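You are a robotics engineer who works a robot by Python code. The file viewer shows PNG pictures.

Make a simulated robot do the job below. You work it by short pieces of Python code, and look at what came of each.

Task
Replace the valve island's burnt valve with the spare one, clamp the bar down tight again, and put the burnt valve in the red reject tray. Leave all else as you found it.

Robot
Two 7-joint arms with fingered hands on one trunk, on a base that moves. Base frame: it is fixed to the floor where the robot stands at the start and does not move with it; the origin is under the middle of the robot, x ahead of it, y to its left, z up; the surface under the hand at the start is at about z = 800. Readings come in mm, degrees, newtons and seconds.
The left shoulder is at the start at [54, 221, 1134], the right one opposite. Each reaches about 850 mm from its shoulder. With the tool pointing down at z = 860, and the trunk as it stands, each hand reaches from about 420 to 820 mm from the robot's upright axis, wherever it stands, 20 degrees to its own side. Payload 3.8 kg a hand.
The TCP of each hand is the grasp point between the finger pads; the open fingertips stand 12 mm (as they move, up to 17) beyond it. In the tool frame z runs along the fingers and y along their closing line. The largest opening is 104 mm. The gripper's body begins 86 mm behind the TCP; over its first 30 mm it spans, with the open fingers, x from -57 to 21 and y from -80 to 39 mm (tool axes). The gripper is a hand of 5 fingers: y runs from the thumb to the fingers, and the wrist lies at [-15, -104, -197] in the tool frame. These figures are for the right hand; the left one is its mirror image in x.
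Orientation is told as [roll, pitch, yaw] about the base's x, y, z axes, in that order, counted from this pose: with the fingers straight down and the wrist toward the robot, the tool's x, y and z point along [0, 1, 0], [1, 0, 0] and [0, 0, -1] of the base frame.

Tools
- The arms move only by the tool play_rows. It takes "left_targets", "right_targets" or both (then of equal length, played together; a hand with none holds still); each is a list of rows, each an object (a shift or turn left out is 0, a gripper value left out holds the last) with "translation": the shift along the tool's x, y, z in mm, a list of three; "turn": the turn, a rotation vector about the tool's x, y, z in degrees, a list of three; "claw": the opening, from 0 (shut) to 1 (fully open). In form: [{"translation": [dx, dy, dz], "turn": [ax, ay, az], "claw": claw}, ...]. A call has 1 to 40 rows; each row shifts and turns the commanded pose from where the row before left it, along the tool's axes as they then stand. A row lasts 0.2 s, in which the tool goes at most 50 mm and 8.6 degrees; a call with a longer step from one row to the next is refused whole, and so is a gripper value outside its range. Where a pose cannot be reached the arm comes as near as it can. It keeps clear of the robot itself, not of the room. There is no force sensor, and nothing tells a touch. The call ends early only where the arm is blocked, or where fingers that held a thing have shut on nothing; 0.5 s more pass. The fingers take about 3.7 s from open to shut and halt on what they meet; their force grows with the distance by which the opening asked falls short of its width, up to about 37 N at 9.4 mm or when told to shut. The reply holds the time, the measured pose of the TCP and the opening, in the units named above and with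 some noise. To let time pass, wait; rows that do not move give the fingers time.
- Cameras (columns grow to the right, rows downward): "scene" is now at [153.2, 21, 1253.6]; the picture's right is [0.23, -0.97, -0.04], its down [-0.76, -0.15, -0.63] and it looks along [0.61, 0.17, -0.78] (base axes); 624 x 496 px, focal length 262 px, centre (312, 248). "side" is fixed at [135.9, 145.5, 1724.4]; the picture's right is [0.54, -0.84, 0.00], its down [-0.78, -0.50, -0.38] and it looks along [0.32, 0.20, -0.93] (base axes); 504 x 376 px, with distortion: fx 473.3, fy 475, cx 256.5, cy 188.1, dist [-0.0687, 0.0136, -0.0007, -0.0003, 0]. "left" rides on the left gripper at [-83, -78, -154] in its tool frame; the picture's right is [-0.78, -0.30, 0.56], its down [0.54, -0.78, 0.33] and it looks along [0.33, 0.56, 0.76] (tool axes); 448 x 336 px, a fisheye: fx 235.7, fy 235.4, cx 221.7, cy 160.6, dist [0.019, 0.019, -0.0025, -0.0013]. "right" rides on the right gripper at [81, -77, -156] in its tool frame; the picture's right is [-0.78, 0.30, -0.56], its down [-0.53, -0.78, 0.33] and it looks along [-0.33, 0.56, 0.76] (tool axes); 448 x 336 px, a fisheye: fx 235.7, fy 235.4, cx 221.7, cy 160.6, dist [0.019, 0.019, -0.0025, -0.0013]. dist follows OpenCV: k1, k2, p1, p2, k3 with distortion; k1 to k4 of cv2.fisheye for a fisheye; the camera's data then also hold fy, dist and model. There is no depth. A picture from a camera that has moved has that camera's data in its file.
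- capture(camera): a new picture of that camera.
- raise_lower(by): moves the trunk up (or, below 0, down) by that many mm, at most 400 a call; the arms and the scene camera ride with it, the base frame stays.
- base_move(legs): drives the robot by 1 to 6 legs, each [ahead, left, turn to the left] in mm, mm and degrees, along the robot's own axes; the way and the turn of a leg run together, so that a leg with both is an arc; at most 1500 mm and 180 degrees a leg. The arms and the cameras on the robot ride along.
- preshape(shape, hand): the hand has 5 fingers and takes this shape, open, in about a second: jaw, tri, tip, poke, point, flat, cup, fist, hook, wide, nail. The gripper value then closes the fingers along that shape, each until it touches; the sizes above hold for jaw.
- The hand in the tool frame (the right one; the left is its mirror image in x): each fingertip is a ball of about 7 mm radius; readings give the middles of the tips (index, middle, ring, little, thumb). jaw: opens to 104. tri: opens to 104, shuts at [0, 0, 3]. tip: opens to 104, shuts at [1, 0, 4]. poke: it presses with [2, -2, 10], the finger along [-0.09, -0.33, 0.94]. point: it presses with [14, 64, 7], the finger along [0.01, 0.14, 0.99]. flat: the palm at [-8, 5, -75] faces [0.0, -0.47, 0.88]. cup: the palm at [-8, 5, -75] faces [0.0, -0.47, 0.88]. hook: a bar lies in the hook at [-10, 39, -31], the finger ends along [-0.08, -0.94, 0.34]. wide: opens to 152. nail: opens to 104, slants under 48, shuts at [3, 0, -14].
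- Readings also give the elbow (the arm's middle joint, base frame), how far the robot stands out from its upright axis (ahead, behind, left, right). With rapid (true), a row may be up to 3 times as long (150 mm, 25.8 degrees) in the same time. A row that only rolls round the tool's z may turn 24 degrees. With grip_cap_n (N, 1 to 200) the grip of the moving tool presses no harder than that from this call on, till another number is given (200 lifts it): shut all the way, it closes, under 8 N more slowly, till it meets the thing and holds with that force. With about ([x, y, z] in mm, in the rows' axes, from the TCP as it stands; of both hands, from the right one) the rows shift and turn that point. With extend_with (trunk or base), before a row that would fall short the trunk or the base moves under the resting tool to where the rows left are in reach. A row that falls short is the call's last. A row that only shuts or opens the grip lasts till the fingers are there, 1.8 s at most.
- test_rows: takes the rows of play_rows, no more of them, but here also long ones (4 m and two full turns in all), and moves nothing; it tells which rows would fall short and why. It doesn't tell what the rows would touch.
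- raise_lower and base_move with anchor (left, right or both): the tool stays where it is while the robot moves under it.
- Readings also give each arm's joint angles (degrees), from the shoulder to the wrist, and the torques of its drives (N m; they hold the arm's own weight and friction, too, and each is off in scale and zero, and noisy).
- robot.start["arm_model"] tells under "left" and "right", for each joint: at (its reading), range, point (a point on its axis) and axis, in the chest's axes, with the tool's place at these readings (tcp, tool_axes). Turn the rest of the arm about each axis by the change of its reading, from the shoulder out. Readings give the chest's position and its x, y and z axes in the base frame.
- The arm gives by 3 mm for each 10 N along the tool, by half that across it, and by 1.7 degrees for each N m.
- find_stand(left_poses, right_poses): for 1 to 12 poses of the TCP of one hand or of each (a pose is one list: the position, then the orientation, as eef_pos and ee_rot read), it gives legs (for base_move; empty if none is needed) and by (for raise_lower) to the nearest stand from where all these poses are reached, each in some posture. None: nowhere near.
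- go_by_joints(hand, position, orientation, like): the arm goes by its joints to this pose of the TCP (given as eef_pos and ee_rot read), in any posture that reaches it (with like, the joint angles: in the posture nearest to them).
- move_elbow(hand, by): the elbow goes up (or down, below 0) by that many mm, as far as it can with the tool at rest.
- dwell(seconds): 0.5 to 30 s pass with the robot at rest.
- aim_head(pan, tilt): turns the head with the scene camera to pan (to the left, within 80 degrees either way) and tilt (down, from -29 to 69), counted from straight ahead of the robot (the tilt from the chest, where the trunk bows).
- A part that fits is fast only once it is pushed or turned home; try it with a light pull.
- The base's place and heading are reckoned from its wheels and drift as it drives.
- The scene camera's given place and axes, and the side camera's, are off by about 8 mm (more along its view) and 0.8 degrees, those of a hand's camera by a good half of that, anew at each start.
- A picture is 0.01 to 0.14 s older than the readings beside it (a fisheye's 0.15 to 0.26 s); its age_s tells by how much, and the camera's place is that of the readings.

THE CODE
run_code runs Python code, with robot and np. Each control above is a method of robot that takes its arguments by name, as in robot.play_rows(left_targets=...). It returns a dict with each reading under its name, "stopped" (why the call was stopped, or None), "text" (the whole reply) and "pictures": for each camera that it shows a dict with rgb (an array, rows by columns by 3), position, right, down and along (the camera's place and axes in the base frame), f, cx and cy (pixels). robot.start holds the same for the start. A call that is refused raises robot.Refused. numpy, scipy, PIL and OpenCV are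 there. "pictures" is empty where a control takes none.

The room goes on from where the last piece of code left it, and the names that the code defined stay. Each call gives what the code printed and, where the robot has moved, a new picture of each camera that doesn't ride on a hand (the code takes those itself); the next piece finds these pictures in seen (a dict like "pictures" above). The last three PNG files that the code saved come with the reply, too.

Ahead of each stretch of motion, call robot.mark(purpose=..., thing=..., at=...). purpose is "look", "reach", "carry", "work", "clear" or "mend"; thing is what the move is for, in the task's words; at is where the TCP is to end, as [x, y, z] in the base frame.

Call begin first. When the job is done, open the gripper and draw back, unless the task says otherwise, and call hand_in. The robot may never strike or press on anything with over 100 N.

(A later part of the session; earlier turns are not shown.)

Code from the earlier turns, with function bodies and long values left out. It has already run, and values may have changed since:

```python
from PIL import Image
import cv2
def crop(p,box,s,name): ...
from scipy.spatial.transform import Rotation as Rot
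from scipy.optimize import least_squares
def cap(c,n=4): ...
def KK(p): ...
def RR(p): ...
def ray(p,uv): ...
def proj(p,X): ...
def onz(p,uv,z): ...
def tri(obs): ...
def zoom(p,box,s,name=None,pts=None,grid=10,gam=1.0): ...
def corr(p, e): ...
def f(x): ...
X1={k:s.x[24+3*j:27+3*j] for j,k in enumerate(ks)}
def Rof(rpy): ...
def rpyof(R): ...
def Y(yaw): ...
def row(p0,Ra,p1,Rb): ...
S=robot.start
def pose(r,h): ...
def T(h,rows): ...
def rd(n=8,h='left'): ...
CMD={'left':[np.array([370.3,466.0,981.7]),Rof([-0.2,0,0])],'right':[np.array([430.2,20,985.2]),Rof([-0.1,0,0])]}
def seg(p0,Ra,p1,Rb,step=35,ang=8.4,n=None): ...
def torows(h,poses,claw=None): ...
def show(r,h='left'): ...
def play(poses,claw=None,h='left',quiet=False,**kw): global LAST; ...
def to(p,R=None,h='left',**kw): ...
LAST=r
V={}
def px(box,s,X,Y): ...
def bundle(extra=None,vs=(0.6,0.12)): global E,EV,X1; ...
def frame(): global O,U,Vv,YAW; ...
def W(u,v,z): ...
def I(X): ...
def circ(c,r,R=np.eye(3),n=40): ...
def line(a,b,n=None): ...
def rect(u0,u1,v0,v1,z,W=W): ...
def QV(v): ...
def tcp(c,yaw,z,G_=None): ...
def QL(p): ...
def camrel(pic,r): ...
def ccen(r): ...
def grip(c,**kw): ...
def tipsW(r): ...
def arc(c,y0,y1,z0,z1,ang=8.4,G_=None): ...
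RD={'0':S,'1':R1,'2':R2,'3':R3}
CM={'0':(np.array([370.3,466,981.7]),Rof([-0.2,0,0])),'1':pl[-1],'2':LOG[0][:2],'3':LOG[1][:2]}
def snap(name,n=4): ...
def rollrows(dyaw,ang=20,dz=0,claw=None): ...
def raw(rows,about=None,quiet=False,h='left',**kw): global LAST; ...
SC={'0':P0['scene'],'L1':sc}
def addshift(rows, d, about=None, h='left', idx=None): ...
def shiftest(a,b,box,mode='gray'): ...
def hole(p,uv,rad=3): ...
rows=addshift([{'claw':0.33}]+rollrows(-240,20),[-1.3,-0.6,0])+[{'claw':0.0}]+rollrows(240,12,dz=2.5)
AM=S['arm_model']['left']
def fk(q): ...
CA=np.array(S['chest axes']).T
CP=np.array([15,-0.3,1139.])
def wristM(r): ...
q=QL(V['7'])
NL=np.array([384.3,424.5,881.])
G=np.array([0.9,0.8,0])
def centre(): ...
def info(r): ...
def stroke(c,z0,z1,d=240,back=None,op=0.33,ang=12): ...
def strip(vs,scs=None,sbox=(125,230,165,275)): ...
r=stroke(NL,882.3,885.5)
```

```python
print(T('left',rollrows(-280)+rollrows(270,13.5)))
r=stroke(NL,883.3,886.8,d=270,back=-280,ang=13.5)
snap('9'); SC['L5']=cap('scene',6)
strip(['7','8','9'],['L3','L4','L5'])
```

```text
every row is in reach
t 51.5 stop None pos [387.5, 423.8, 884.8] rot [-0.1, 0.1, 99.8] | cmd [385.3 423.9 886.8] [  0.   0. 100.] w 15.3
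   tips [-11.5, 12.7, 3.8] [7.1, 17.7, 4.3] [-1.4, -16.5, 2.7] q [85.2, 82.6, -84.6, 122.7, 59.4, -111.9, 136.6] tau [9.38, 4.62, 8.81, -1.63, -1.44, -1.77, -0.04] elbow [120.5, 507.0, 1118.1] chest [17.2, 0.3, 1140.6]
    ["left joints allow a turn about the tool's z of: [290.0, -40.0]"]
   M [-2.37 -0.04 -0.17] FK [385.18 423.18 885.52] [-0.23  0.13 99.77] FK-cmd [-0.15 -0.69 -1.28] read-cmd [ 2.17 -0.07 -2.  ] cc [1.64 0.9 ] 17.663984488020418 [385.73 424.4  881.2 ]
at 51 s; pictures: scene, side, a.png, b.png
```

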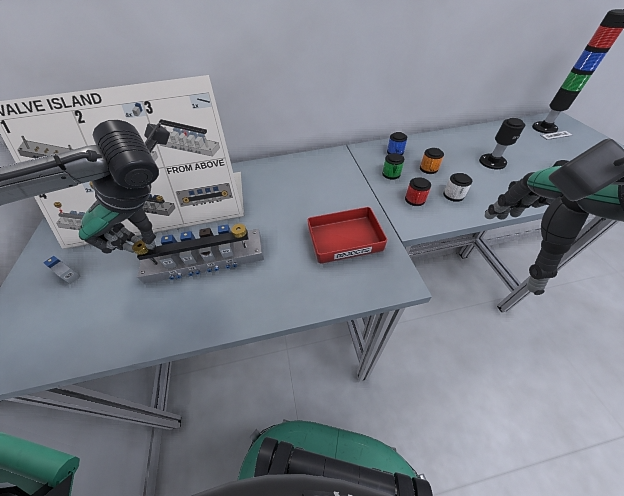

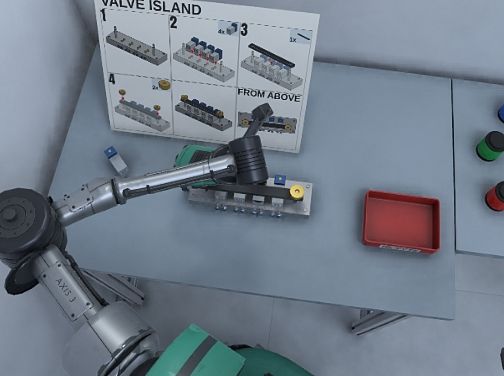

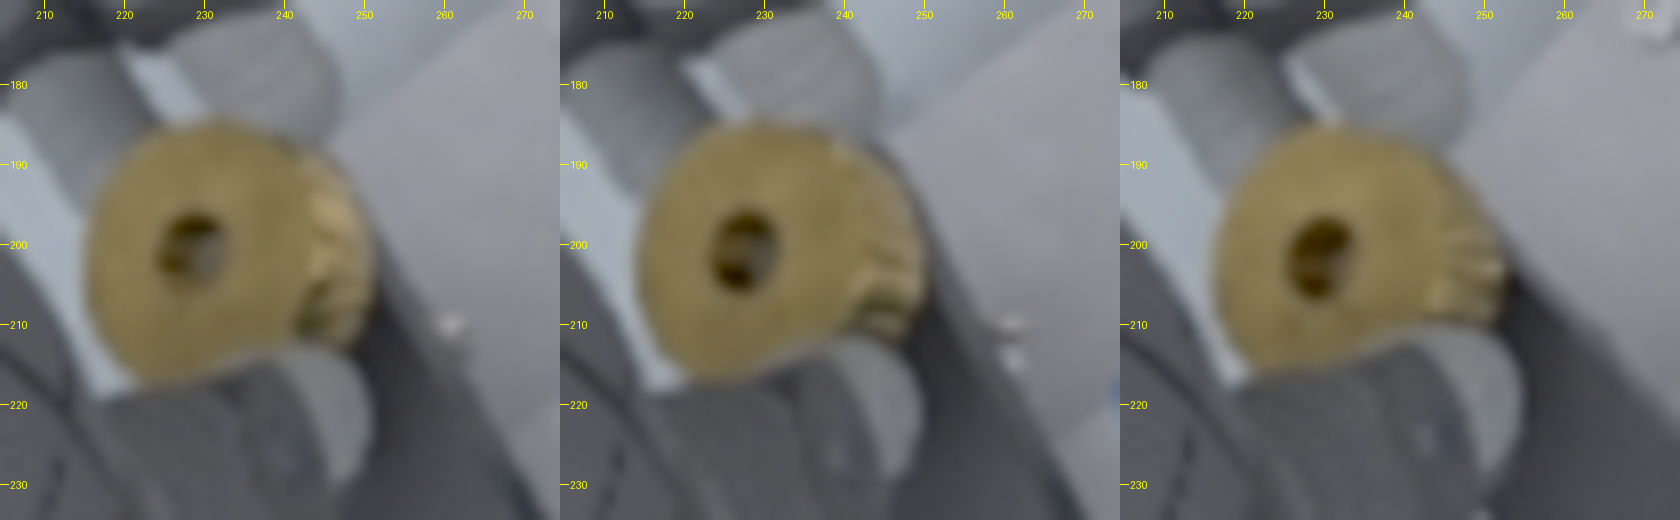

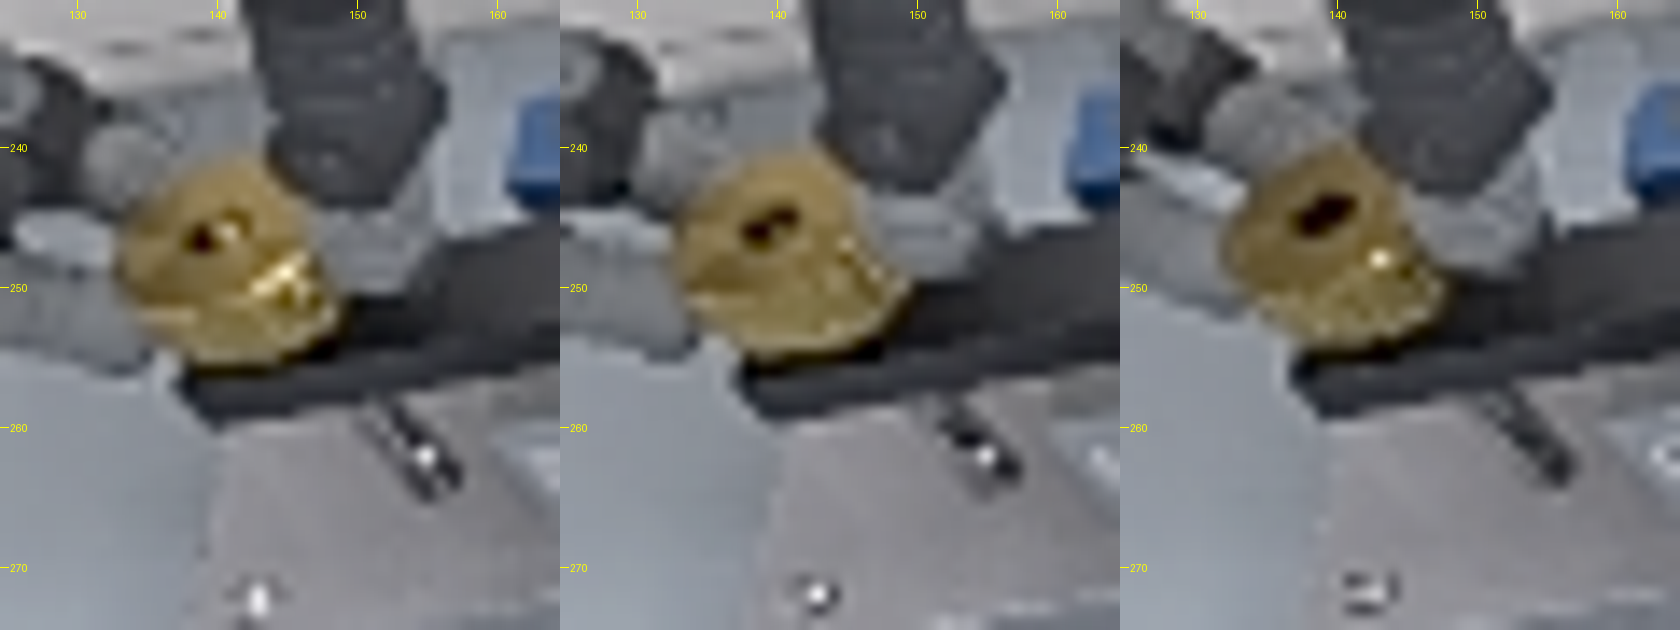

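```python
gC=CA.T@np.array([0,0,9.81])
def regr(q):
    ax,pt,p,R,fr=fk(q); cols=[]
    def col(X,n): return np.array([ax[i]@np.cross((X-pt[i])/1000,gC) if i<n else 0 for i in range(7)])
    def colv(v,n): return np.array([ax[i]@np.cross(v*0.1,gC) if i<n else 0 for i in range(7)])
    cols=[col(pt[3],3),col(pt[5],5)]+[colv(R[:,k],7) for k in range(3)]
    J=np.array([np.cross(ax[i],(p-pt[i])/1000) for i in range(7)])@CA.T
    return np.c_[np.array(cols).T,np.eye(7)],J
FREE=[RD[k] for k in ['0','1','2','5']]
wt=1/np.array([.3,.3,.2,.2,.07,.07,.07])
def fitg():
    global TH
    A=np.vstack([regr(r['left_joint angles'])[0]*wt[:,None] for r in FREE]); b=np.concatenate([np.array(r['left_joint torques'])*wt for r in FREE])
    Pn=np.diag([.1,.1,.1,.1,.1]+list(wt*0.5)); TH=np.linalg.lstsq(np.vstack([A,Pn]),np.r_[b,np.zeros(12)],rcond=None)[0]
    return TH,np.std(A@TH-b)
def force(r):
    A,J=regr(r['left_joint angles']); res=np.array(r['left_joint torques'])-A@TH
    return np.linalg.lstsq(J*wt[:,None],res*wt,rcond=None)[0]   # force that the hand exerts, base axes
print(fitg())
for k in RD: print(k,force(RD[k]))
def info(r):
    m,p,e=wristM(r); print('   F',force(r).round(1),'M',m,'FK',p,e,'FK-cmd',p-CMD['left'][0],'read-cmd',np.array(r['left_eef_pos'])-CMD['left'][0])
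if force(LAST)[2]>4:
    r=stroke(NL,884.3,887.3,d=270,ang=13.5)
    snap('10'); SC['L6']=cap('scene',6)
    strip(['8','9','10'],['L4','L5','L6'])
```

```text
(array([ 2.46,  2.04, -0.05,  0.84, -4.42, -1.24, -0.15,  0.1 , -0.81, -0.  ,  0.02, -0.2 ]), np.float64(0.8854475003602836))
0 [-0.18 -0.27  0.53]
1 [-0.03 -0.11  0.18]
2 [-0.16 -0.03 -0.49]
3 [-0.27 -2.36  1.31]
4 [-5.57  2.05  0.38]
5 [0.33 0.35 0.09]
6 [-5.99  1.45  4.23]
7 [-7.99 -0.2   3.82]
8 [-4.2  3.5  6.4]
9 [-1.44  4.06  7.3 ]
t 61.5 stop None pos [387.0, 424.9, 887.5] rot [-0.5, 0.0, 100.2] | cmd [385.3 423.9 887.3] [  0.   0. 100.] w 17.9
   tips [-9.6, 13.7, 2.7] [8.3, 18.1, 4.1] [-0.1, -17.6, 2.0] q [85.4, 82.3, -84.6, 122.3, 59.4, -112.2, 136.9] tau [6.52, 3.34, 6.37, -0.8, -0.29, -1.5, -0.23] elbow [123.5, 505.4, 1118.2] chest [15.4, 0.4, 1138.3]
    ["left joints allow a turn about the tool's z of: [290.0, -40.0]"]
   F [-3.7  1.7  0.9] M [-1.38  0.6  -0.41] FK [386.88 423.99 886.72] [ -0.43  -0.04 100.24] FK-cmd [ 1.55  0.12 -0.58] read-cmd [1.67 1.03 0.2 ]
at 61 s; pictures: scene, side, a.png, b.png
```

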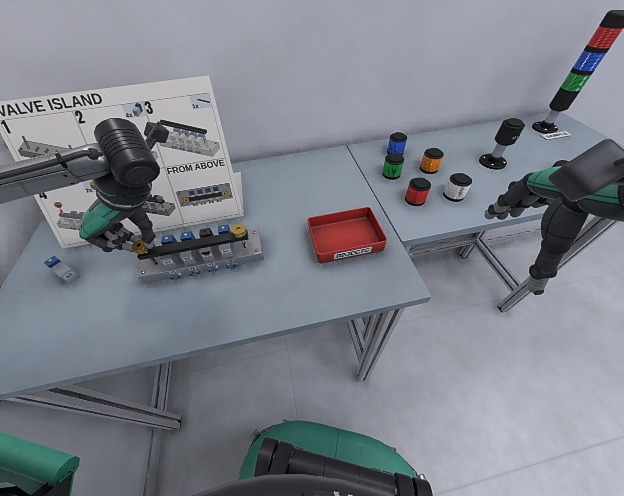

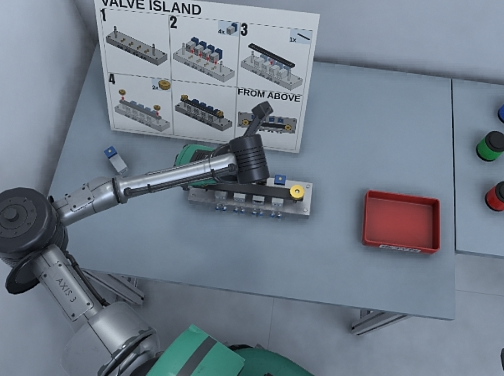

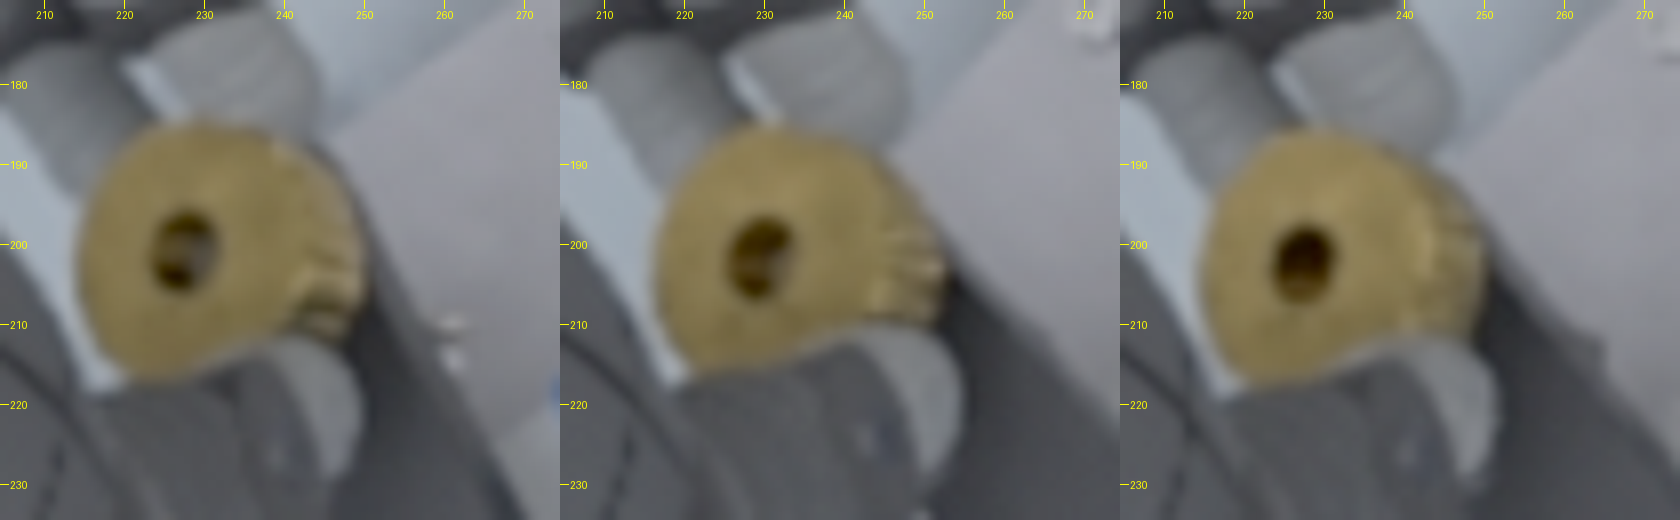

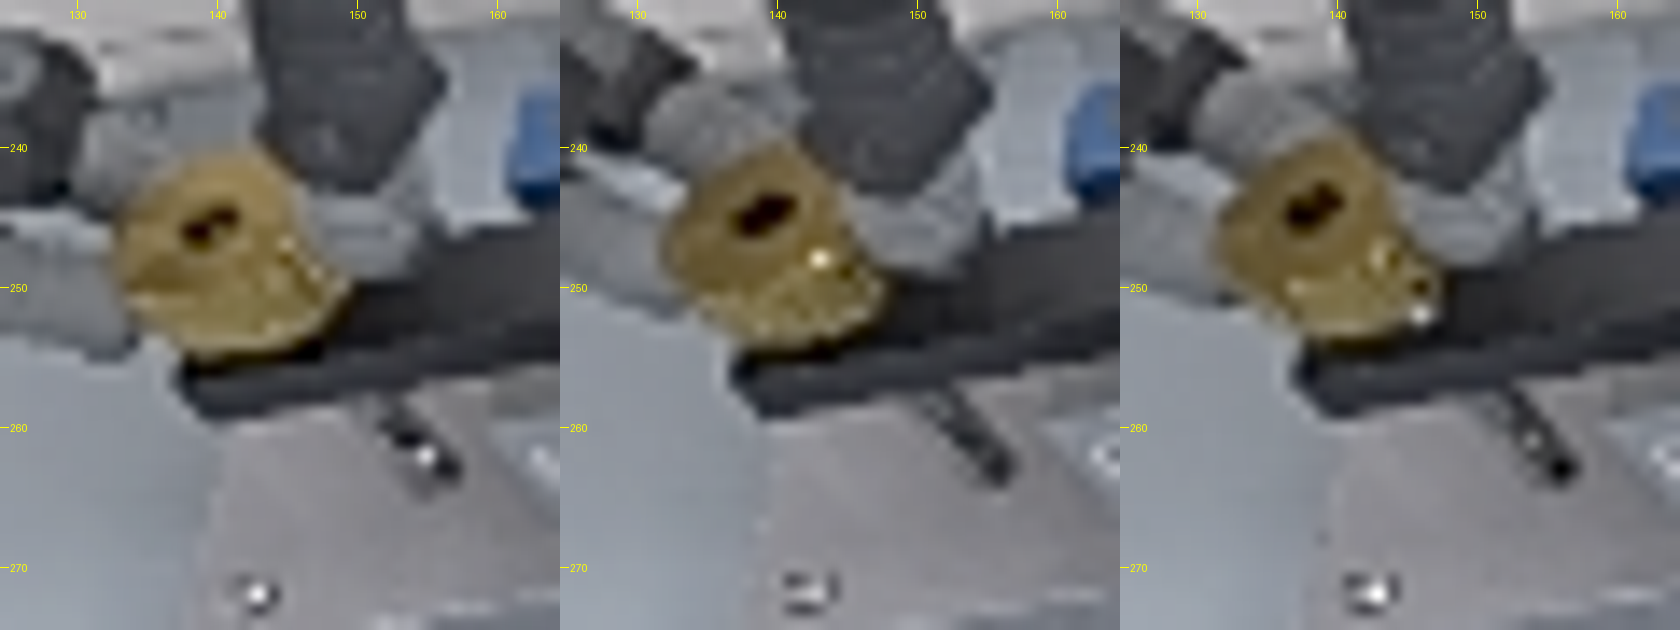

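```python
PL=W(-140,-70,800)
robot.mark(purpose='carry',thing='left clamp nut',at=[round(PL[0]),round(PL[1]),816])
p,R=CMD['left']
r=play([(p+[0.8,-0.3,2],R),(p+[1.0,-0.3,4],R)]); info(r)
if force(r)[2]<5:
    snap('11')
    r=play([(p+[1.0,-0.3,10],R),(p+[1.0,-0.3,18],R),(p+[1.0,-0.3,22],R)]); info(r)
    q=QL(snap('12')); SC['L7']=cap('scene',6)
    strip(['10','11','12'],['L6','L7'],(115,215,175,275))
```

```text
t 62.3 stop None pos [388.0, 424.3, 890.4] rot [-0.2, -0.1, 100.2] | cmd [386.3 423.6 891.3] [  0.   0. 100.] w 17.7
   tips [-9.1, 12.9, 4.0] [8.9, 18.8, 3.9] [0.7, -16.9, 2.2] q [85.6, 82.3, -84.2, 122.3, 59.7, -112.7, 136.5] tau [7.61, 4.06, 7.05, -0.79, -0.66, -1.21, -0.23] elbow [122.0, 507.3, 1120.8] chest [15.3, 0.3, 1138.2]
    ["left joints allow a turn about the tool's z of: [290.0, -40.0]"]
   F [-2.   2.   1.9] M [-1.44  0.21 -0.12] FK [386.9  423.98 890.1 ] [ -0.27  -0.06 100.17] FK-cmd [ 0.58  0.41 -1.2 ] read-cmd [ 1.67  0.73 -0.9 ]
t 63.2 stop None pos [386.9, 424.5, 909.3] rot [0.0, -0.2, 100.2] | cmd [386.3 423.6 909.3] [  0.   0. 100.] w 18.9
   tips [-7.3, 10.6, 1.2] [11.2, 18.7, 3.3] [-0.4, -16.0, 1.8] q [87.0, 82.7, -82.4, 122.7, 61.1, -115.1, 135.0] tau [7.38, 2.31, 7.15, -0.24, -0.44, -0.52, -0.22] elbow [121.3, 507.3, 1124.5] chest [15.1, 0.6, 1138.3]
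    ["left joints allow a turn about the tool's z of: [290.0, 0.0]"]
   F [-0.4 -0.6  0.7] M [-0.78 -0.02  0.04] FK [386.21 424.74 908.77] [ -0.06  -0.14 100.13] FK-cmd [-0.11  1.18 -0.53] read-cmd [0.57 0.93 0.  ]
at 63 s; pictures: scene, side, a.png, b.png
```

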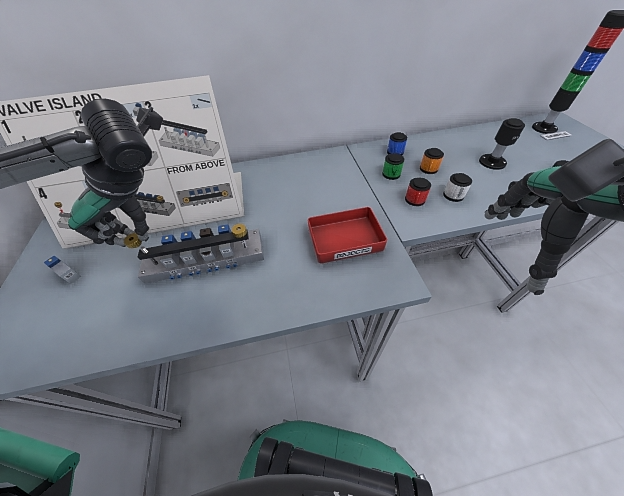

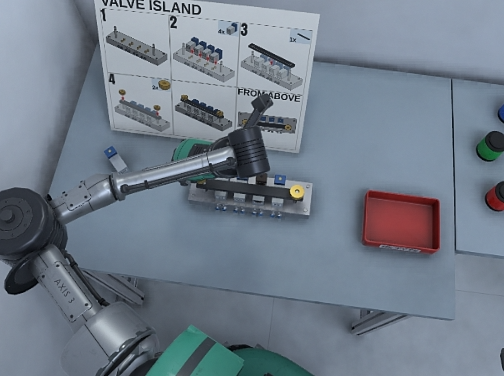

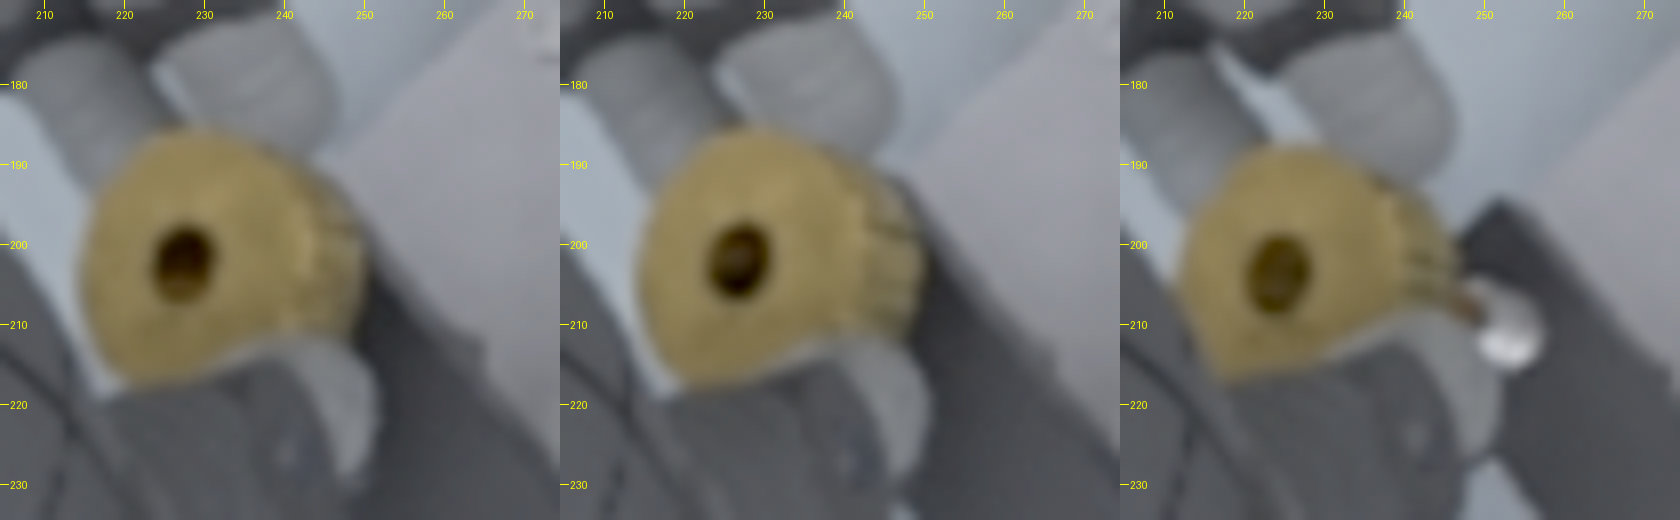

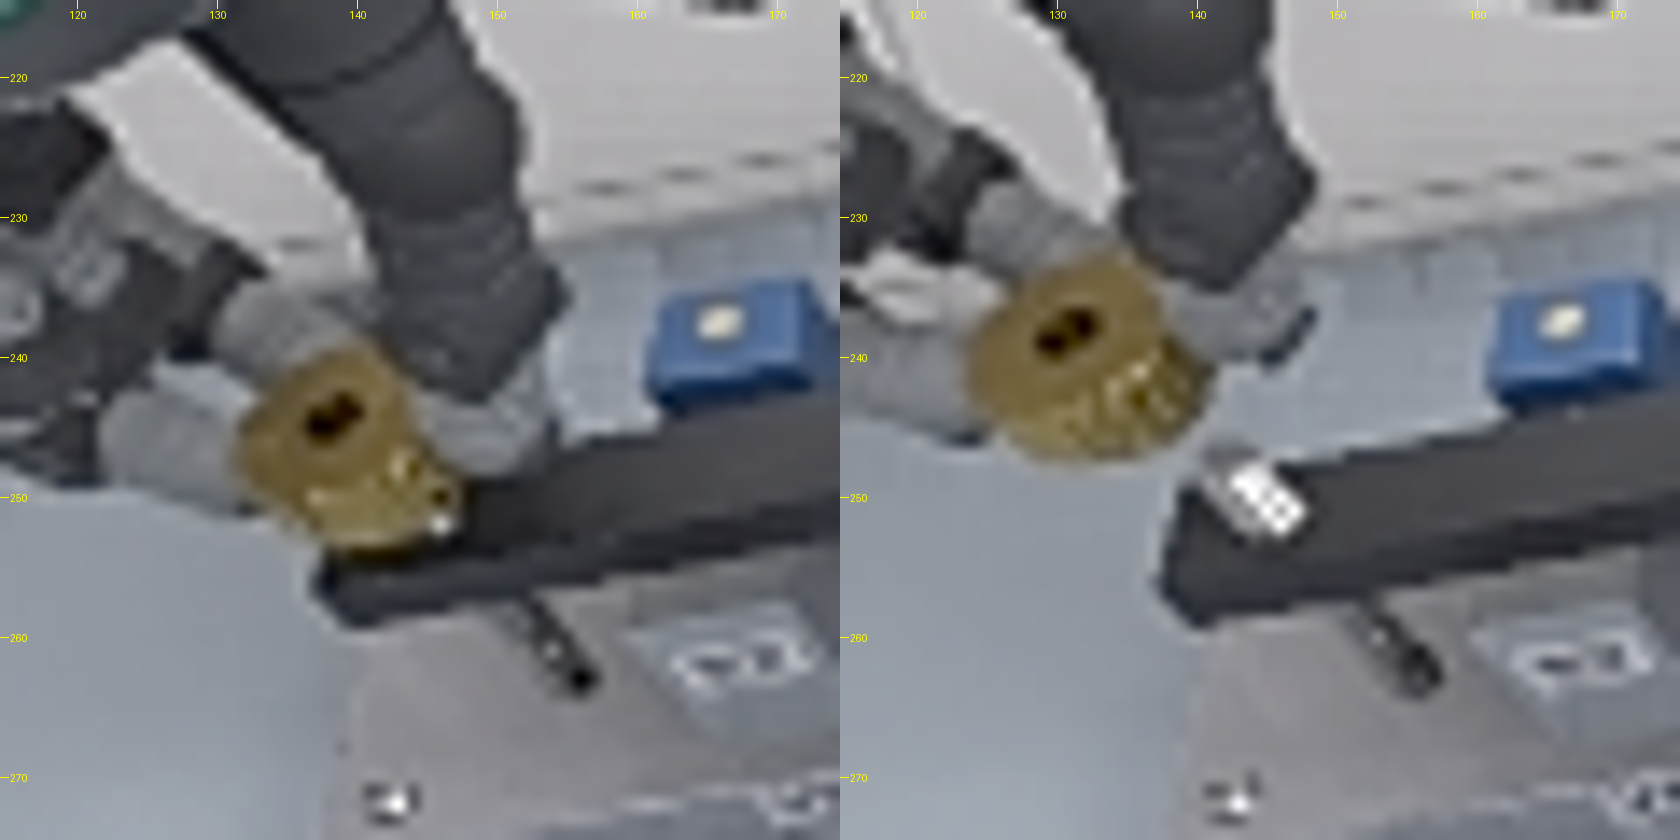

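```python
from scipy.interpolate import PchipInterpolator
def curyaw(): return rpyof(CMD['left'][1])[2]
def path(pts,yaw1,yaw0=None,step=35,ang=8.4,yawspan=(0,1),n=None,slow=True):
    # smooth path through pts from the commanded pose, yaw changing over the share yawspan of the rows
    yaw0=curyaw() if yaw0 is None else yaw0
    P_=np.array([CMD['left'][0]]+[np.array(x,float) for x in pts]); s=np.r_[0,np.cumsum(np.linalg.norm(np.diff(P_,axis=0),axis=1))]
    f=PchipInterpolator(s,P_)
    n=n or max(int(np.ceil(s[-1]/step*1.3)),int(np.ceil(abs(yaw1-yaw0)/ang/(yawspan[1]-yawspan[0]))),2)
    out=[]
    for i in range(1,n+1):
        t=i/n; e=t-0.6*np.sin(2*np.pi*t)/(2*np.pi) if slow else t
        a=np.clip((t-yawspan[0])/(yawspan[1]-yawspan[0]),0,1)
        out.append((f(e*s[-1]),Y(yaw0+(yaw1-yaw0)*a)))
    return out
FREE.append(RD['12']); fitg()
ps=path([W(-112,-30,910),W(-136,-64,870),W(-140,-70,824)],10)
print(T('left',torows('left',ps)))
r=play(ps,grip_cap_n=10); info(r); print(ccen(r))
q=QL(snap('13')); SC['L8']=cap('scene',6)
strip(['11','12','13'])
uv=proj(QV('scene'),PL); u,v=map(int,uv)
zoom(SC['L8'],(u-45,v-45,u+35,v+25),12,'b.png',gam=0.7)
```

```text
left hand would fall short: row 6, 7 (row 6: joint 4 at its end (1 is at the shoulder); short by 25.0 mm and 8.0 degrees; another posture of the arm reaches the last pose; with extend_with the robot looks for a place from which the rows are in reach)
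t 64.8 stop None pos [330.8, 434.9, 899.7] rot [0.1, 0.1, 59.2] | cmd [299.7 438.  824. ] [ 0.  0. 10.] w 21.3
   tips [-8.2, 13.4, 3.4] [8.4, 20.0, 4.5] [1.7, -17.2, 1.8] q [89.6, 111.6, -90.3, 144.0, 47.5, -84.7, 96.3] tau [2.2, 1.57, 6.69, -0.61, -0.67, -0.11, -0.15] elbow [-24.5, 503.2, 1147.6] chest [15.4, 0.5, 1138.3]
    ['left hand out of reach, approached as far as the arm can: row 6 (row 6: joint 4 at its end (1 is at the shoulder); short by 25.0 mm and 8.0 degrees)', "left joints allow a turn about the tool's z of: [0.0, -40.0]"]
   F [-0.4 -0.1  1. ] M [-0.77 -0.01 -0.06] FK [330.56 434.39 900.25] [ 0.02 -0.07 59.05] FK-cmd [30.84 -3.64 76.25] read-cmd [31.08 -3.13 75.7 ]
(array([6.27, 1.18]), np.float64(18.939918866994585), array([326.01, 439.12, 896.48]))
at 65 s; pictures: scene, side, a.png, b.png
```

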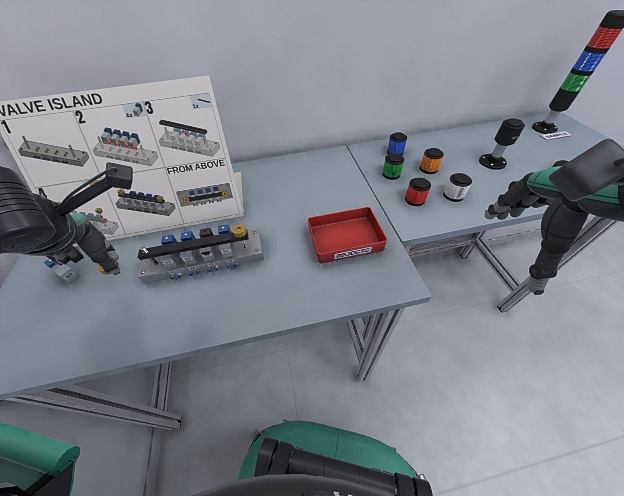

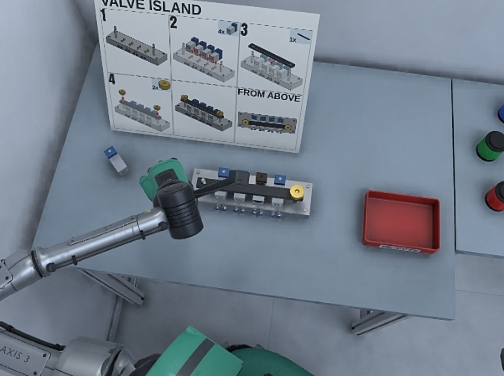

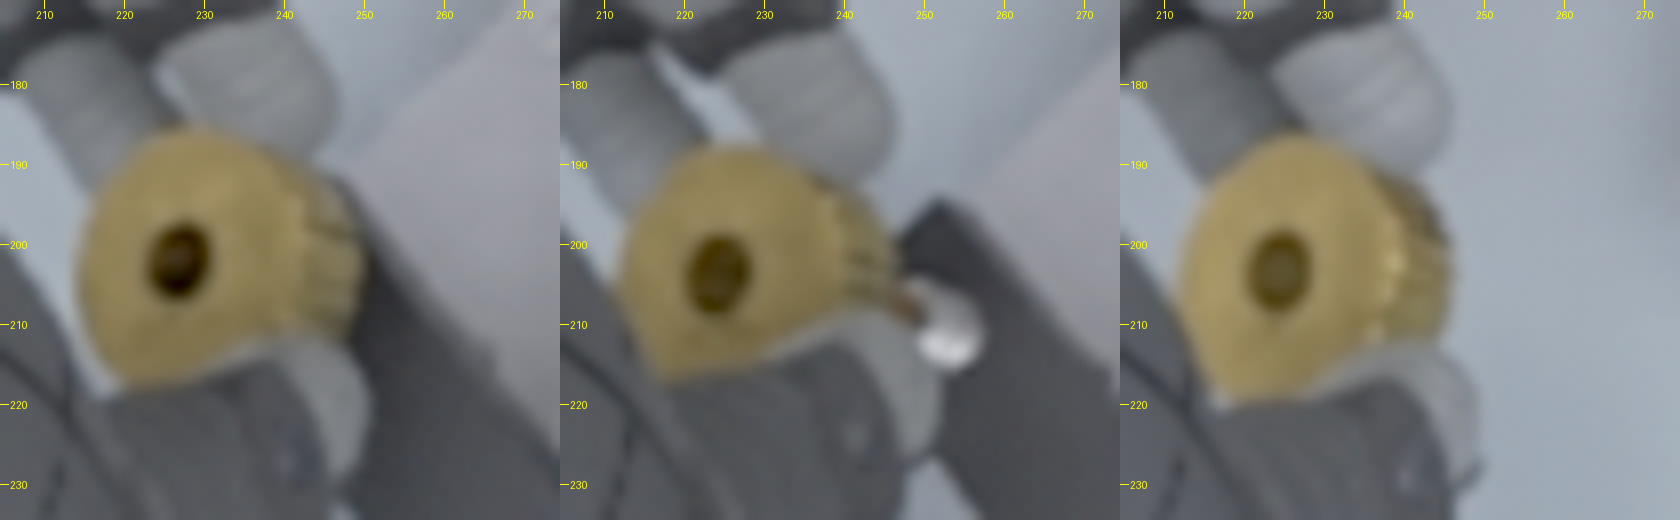

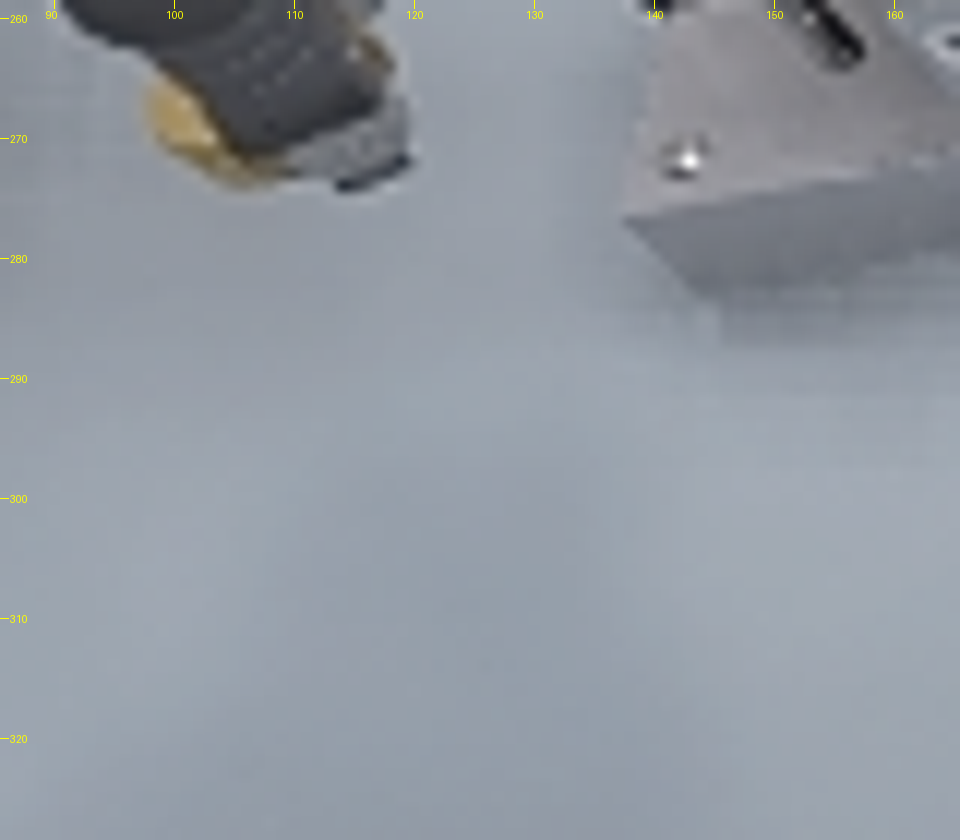

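```python
def tipsat(rows):
    t=robot.test_rows(left_targets=rows); return np.array(t['left fingertips at the last pose, as now bent (base frame)'])
def getcmd():
    Rm=np.array([ (tipsat([{'translation':list(map(float,1000*np.eye(3)[k]))}])-tipsat([{'translation':list(map(float,-1000*np.eye(3)[k]))}])).mean(0)/2000 for k in range(3)]).T
    u,s,vt=np.linalg.svd(Rm); Rm=u@vt
    tp=np.array(LAST['left_fingertips']); rng=np.random.default_rng(0); ps=[]
    for i in range(3):
        d=rng.uniform(-1,1,3); ps.append(tipsat([{'translation':list(map(float,d))}])-(tp+d)@Rm.T)
    ps=np.vstack(ps); return ps.mean(0),Rm,ps.std(0)
import time; t0=time.time()
p,R,sd_=getcmd(); print(p,rpyof(R),sd_,time.time()-t0)
print([(x[0].round(1),rpyof(x[1])[2].round(1)) for x in ps[3:7]])
```

```text
[330.75 435.01 900.41] [ 0.19  0.15 59.11] [0.43 0.58 0.52] 6.568529844284058
[(array([345.4, 429.6, 909.8]), np.float64(67.3)), (array([328.5, 432.7, 901.1]), np.float64(59.1)), (array([313.1, 435.7, 883.2]), np.float64(50.9)), (array([305.7, 437.1, 866. ]), np.float64(42.7))]
at 65 s; pictures: scene, side
```

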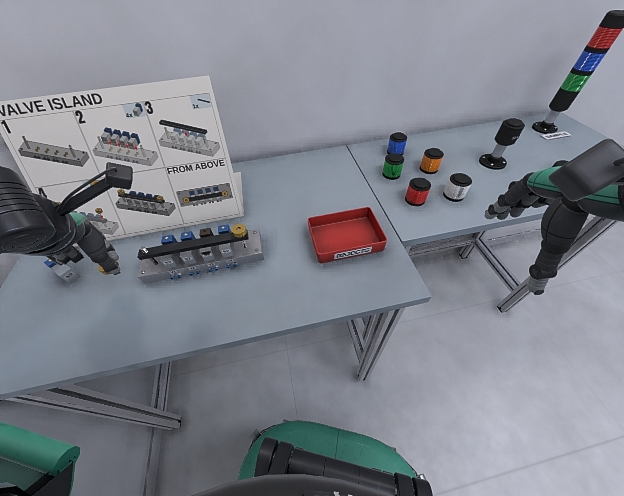

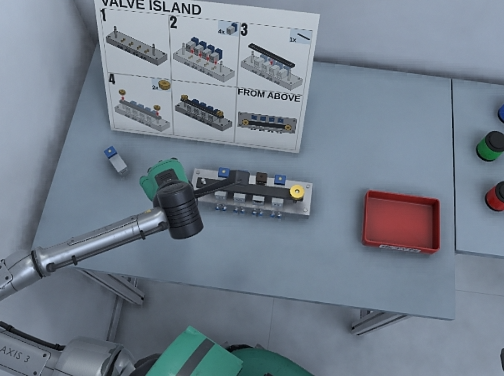

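```python
CMD['left']=[p,R]; FREE.append(RD['13']); fitg()
def go(ps,claw=None,**kw):
    t=T('left',torows('left',ps))
    if not t.startswith('every row'): raise RuntimeError(t)
    r=play(ps,claw,**kw); info(r)
    if r['stopped'] or 'out of reach' in r['text']: raise RuntimeError('stopped')
    return r
PL=W(-172,-25,800); print(PL)
robot.mark(purpose='carry',thing='left clamp nut',at=[round(PL[0]),round(PL[1]),816])
r=go(path([W(-160,-30,870),W(-172,-25,835),W(-172,-25,821)],10))
q=QL(snap('14')); SC['L8']=cap('scene',6)
strip(['12','13','14'])
uv=proj(QV('scene'),PL); u,v=map(int,uv)
zoom(SC['L8'],(u-45,v-45,u+35,v+25),12,'b.png',gam=0.7)
zoom(q,(150,0,448,280),4,'c.png',pts=proj(q,np.vstack([tipsW(r)]+[X1[k] for k in X1])),gam=0.7,grid=20)
```

```text
[327.32 485.86 800.  ]
t 66.6 stop None pos [327.7, 486.1, 821.8] rot [0.0, -0.5, 10.1] | cmd [327.3 485.9 821. ] [ 0.  0. 10.] w 20.4
   tips [-8.2, 13.4, 3.4] [9.1, 19.1, 4.5] [-0.2, -17.8, 3.2] q [75.7, 121.5, -97.8, 127.0, 59.9, -26.4, 34.0] tau [0.68, 5.13, 6.8, -0.01, -0.22, 0.67, -0.15] elbow [-66.8, 485.2, 1179.4] chest [13.8, -0.0, 1140.9]
    ["left joints allow a turn about the tool's z of: [0.0, -140.0]"]
   F [-0.8 -0.2  1.4] M [-0.99  0.18 -0.2 ] FK [327.25 485.   819.17] [-0.05 -0.25 10.02] FK-cmd [-0.07 -0.85 -1.83] read-cmd [0.38 0.24 0.8 ]
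at 67 s; pictures: scene, side, a.png, b.png, c.png
```

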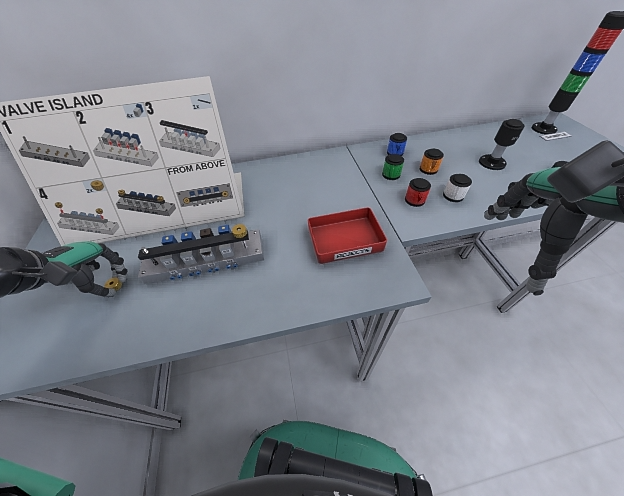

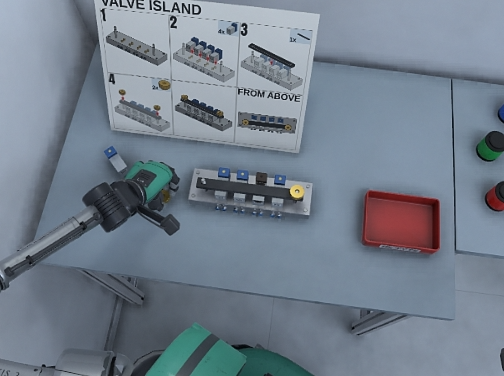

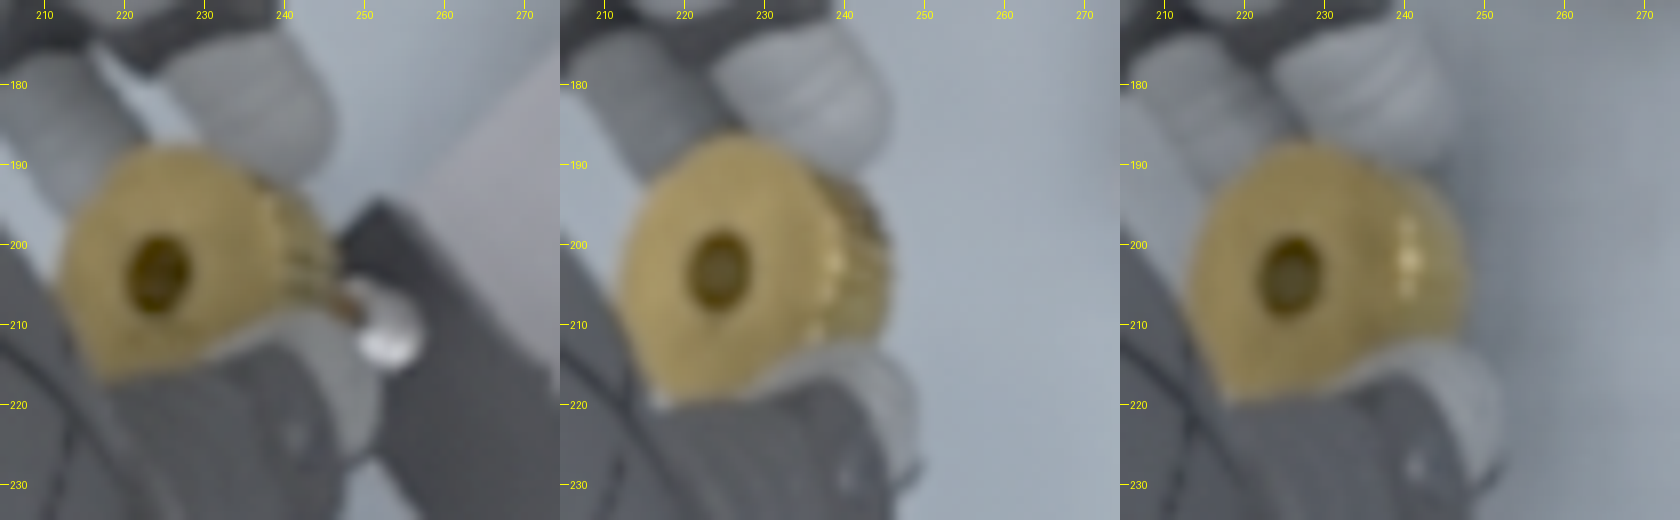

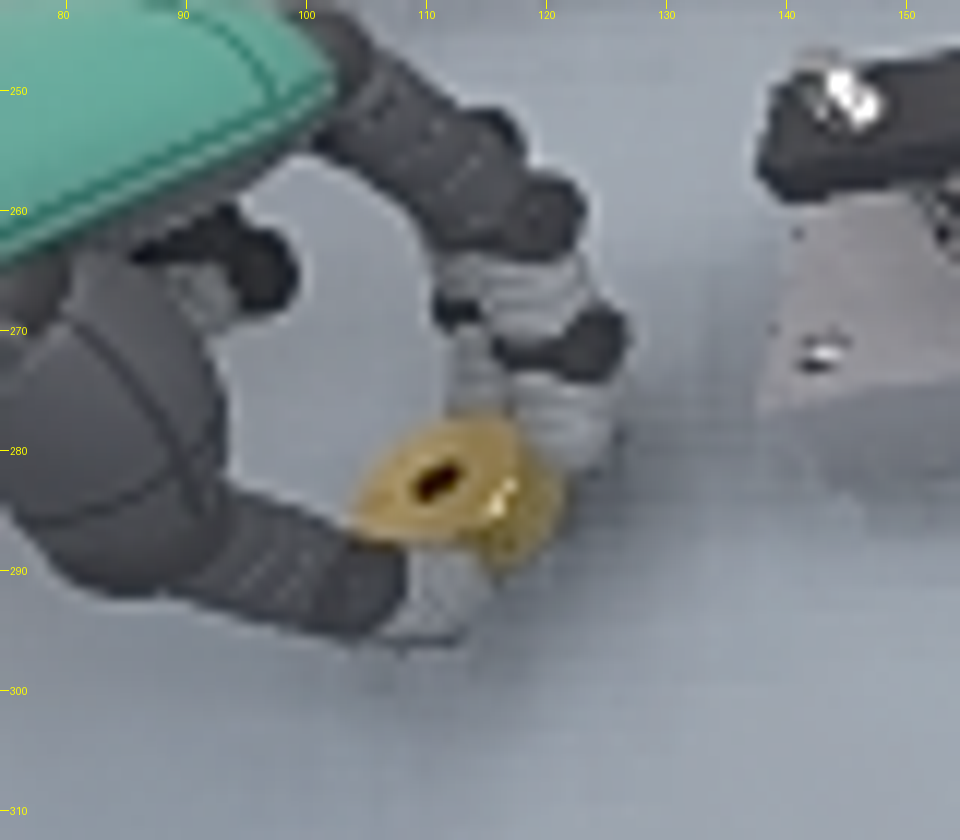

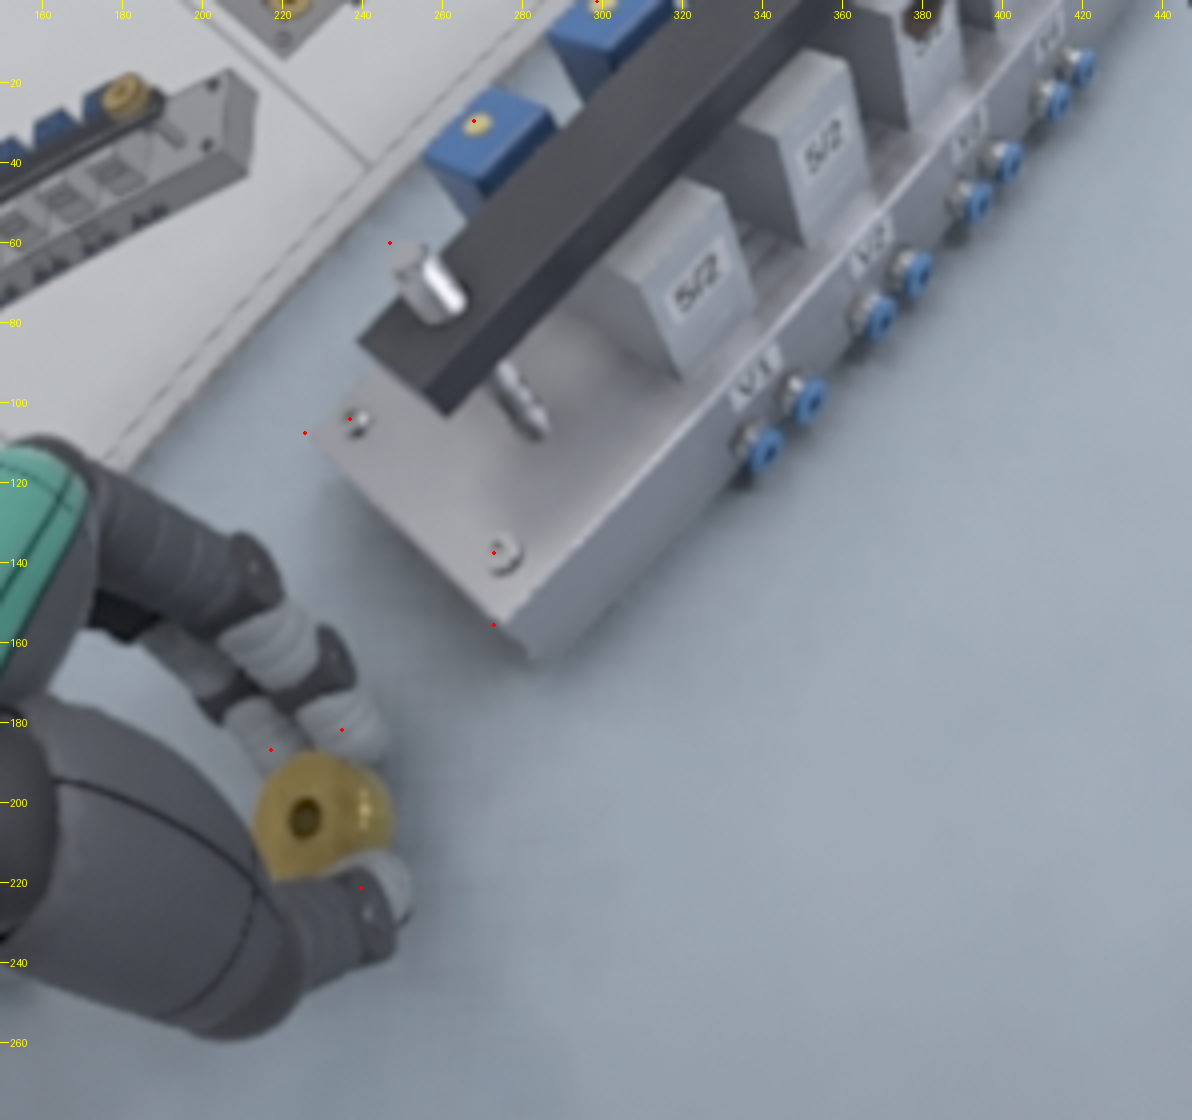

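```python
for z in [800,803,805,807]: print(z,proj(q,np.r_[X1['cFL'][:2],z])-proj(q,X1['cFL']))
F0=force(LAST)
p,R=CMD['left']
r=go([(p-[0,0,3],R),(p-[0,0,5],R)]); print(force(r)-F0)
snap('15'); strip(['14','15'])
zoom(q,(230,40,330,180),8,'c.png',gam=0.8)
```

```text
800 [11.96 10.81]
803 [10.68  9.64]
805 [9.81 8.85]
807 [8.92 8.04]
t 67.4 stop None pos [328.2, 486.5, 815.7] rot [0.0, -0.3, 10.2] | cmd [327.3 485.9 816. ] [ 0.  0. 10.] w 20.7
   tips [-7.8, 15.5, 3.8] [7.8, 19.1, 3.7] [-0.2, -17.8, 3.2] q [76.0, 121.0, -98.7, 126.5, 58.5, -26.0, 35.1] tau [0.62, 4.28, 6.68, -0.69, -0.22, 0.82, -0.15] elbow [-61.0, 487.1, 1175.6] chest [14.1, -0.0, 1140.9]
    ["left joints allow a turn about the tool's z of: [0.0, -140.0]"]
   F [ 2.4  0.7 -2.2] M [-1.12  0.11 -0.14] FK [327.8  486.33 814.95] [-0.01 -0.36 10.22] FK-cmd [ 0.49  0.47 -1.05] read-cmd [ 0.88  0.64 -0.3 ]
[ 3.23  0.9  -3.59]
at 67 s; pictures: scene, side, a.png, c.png
```

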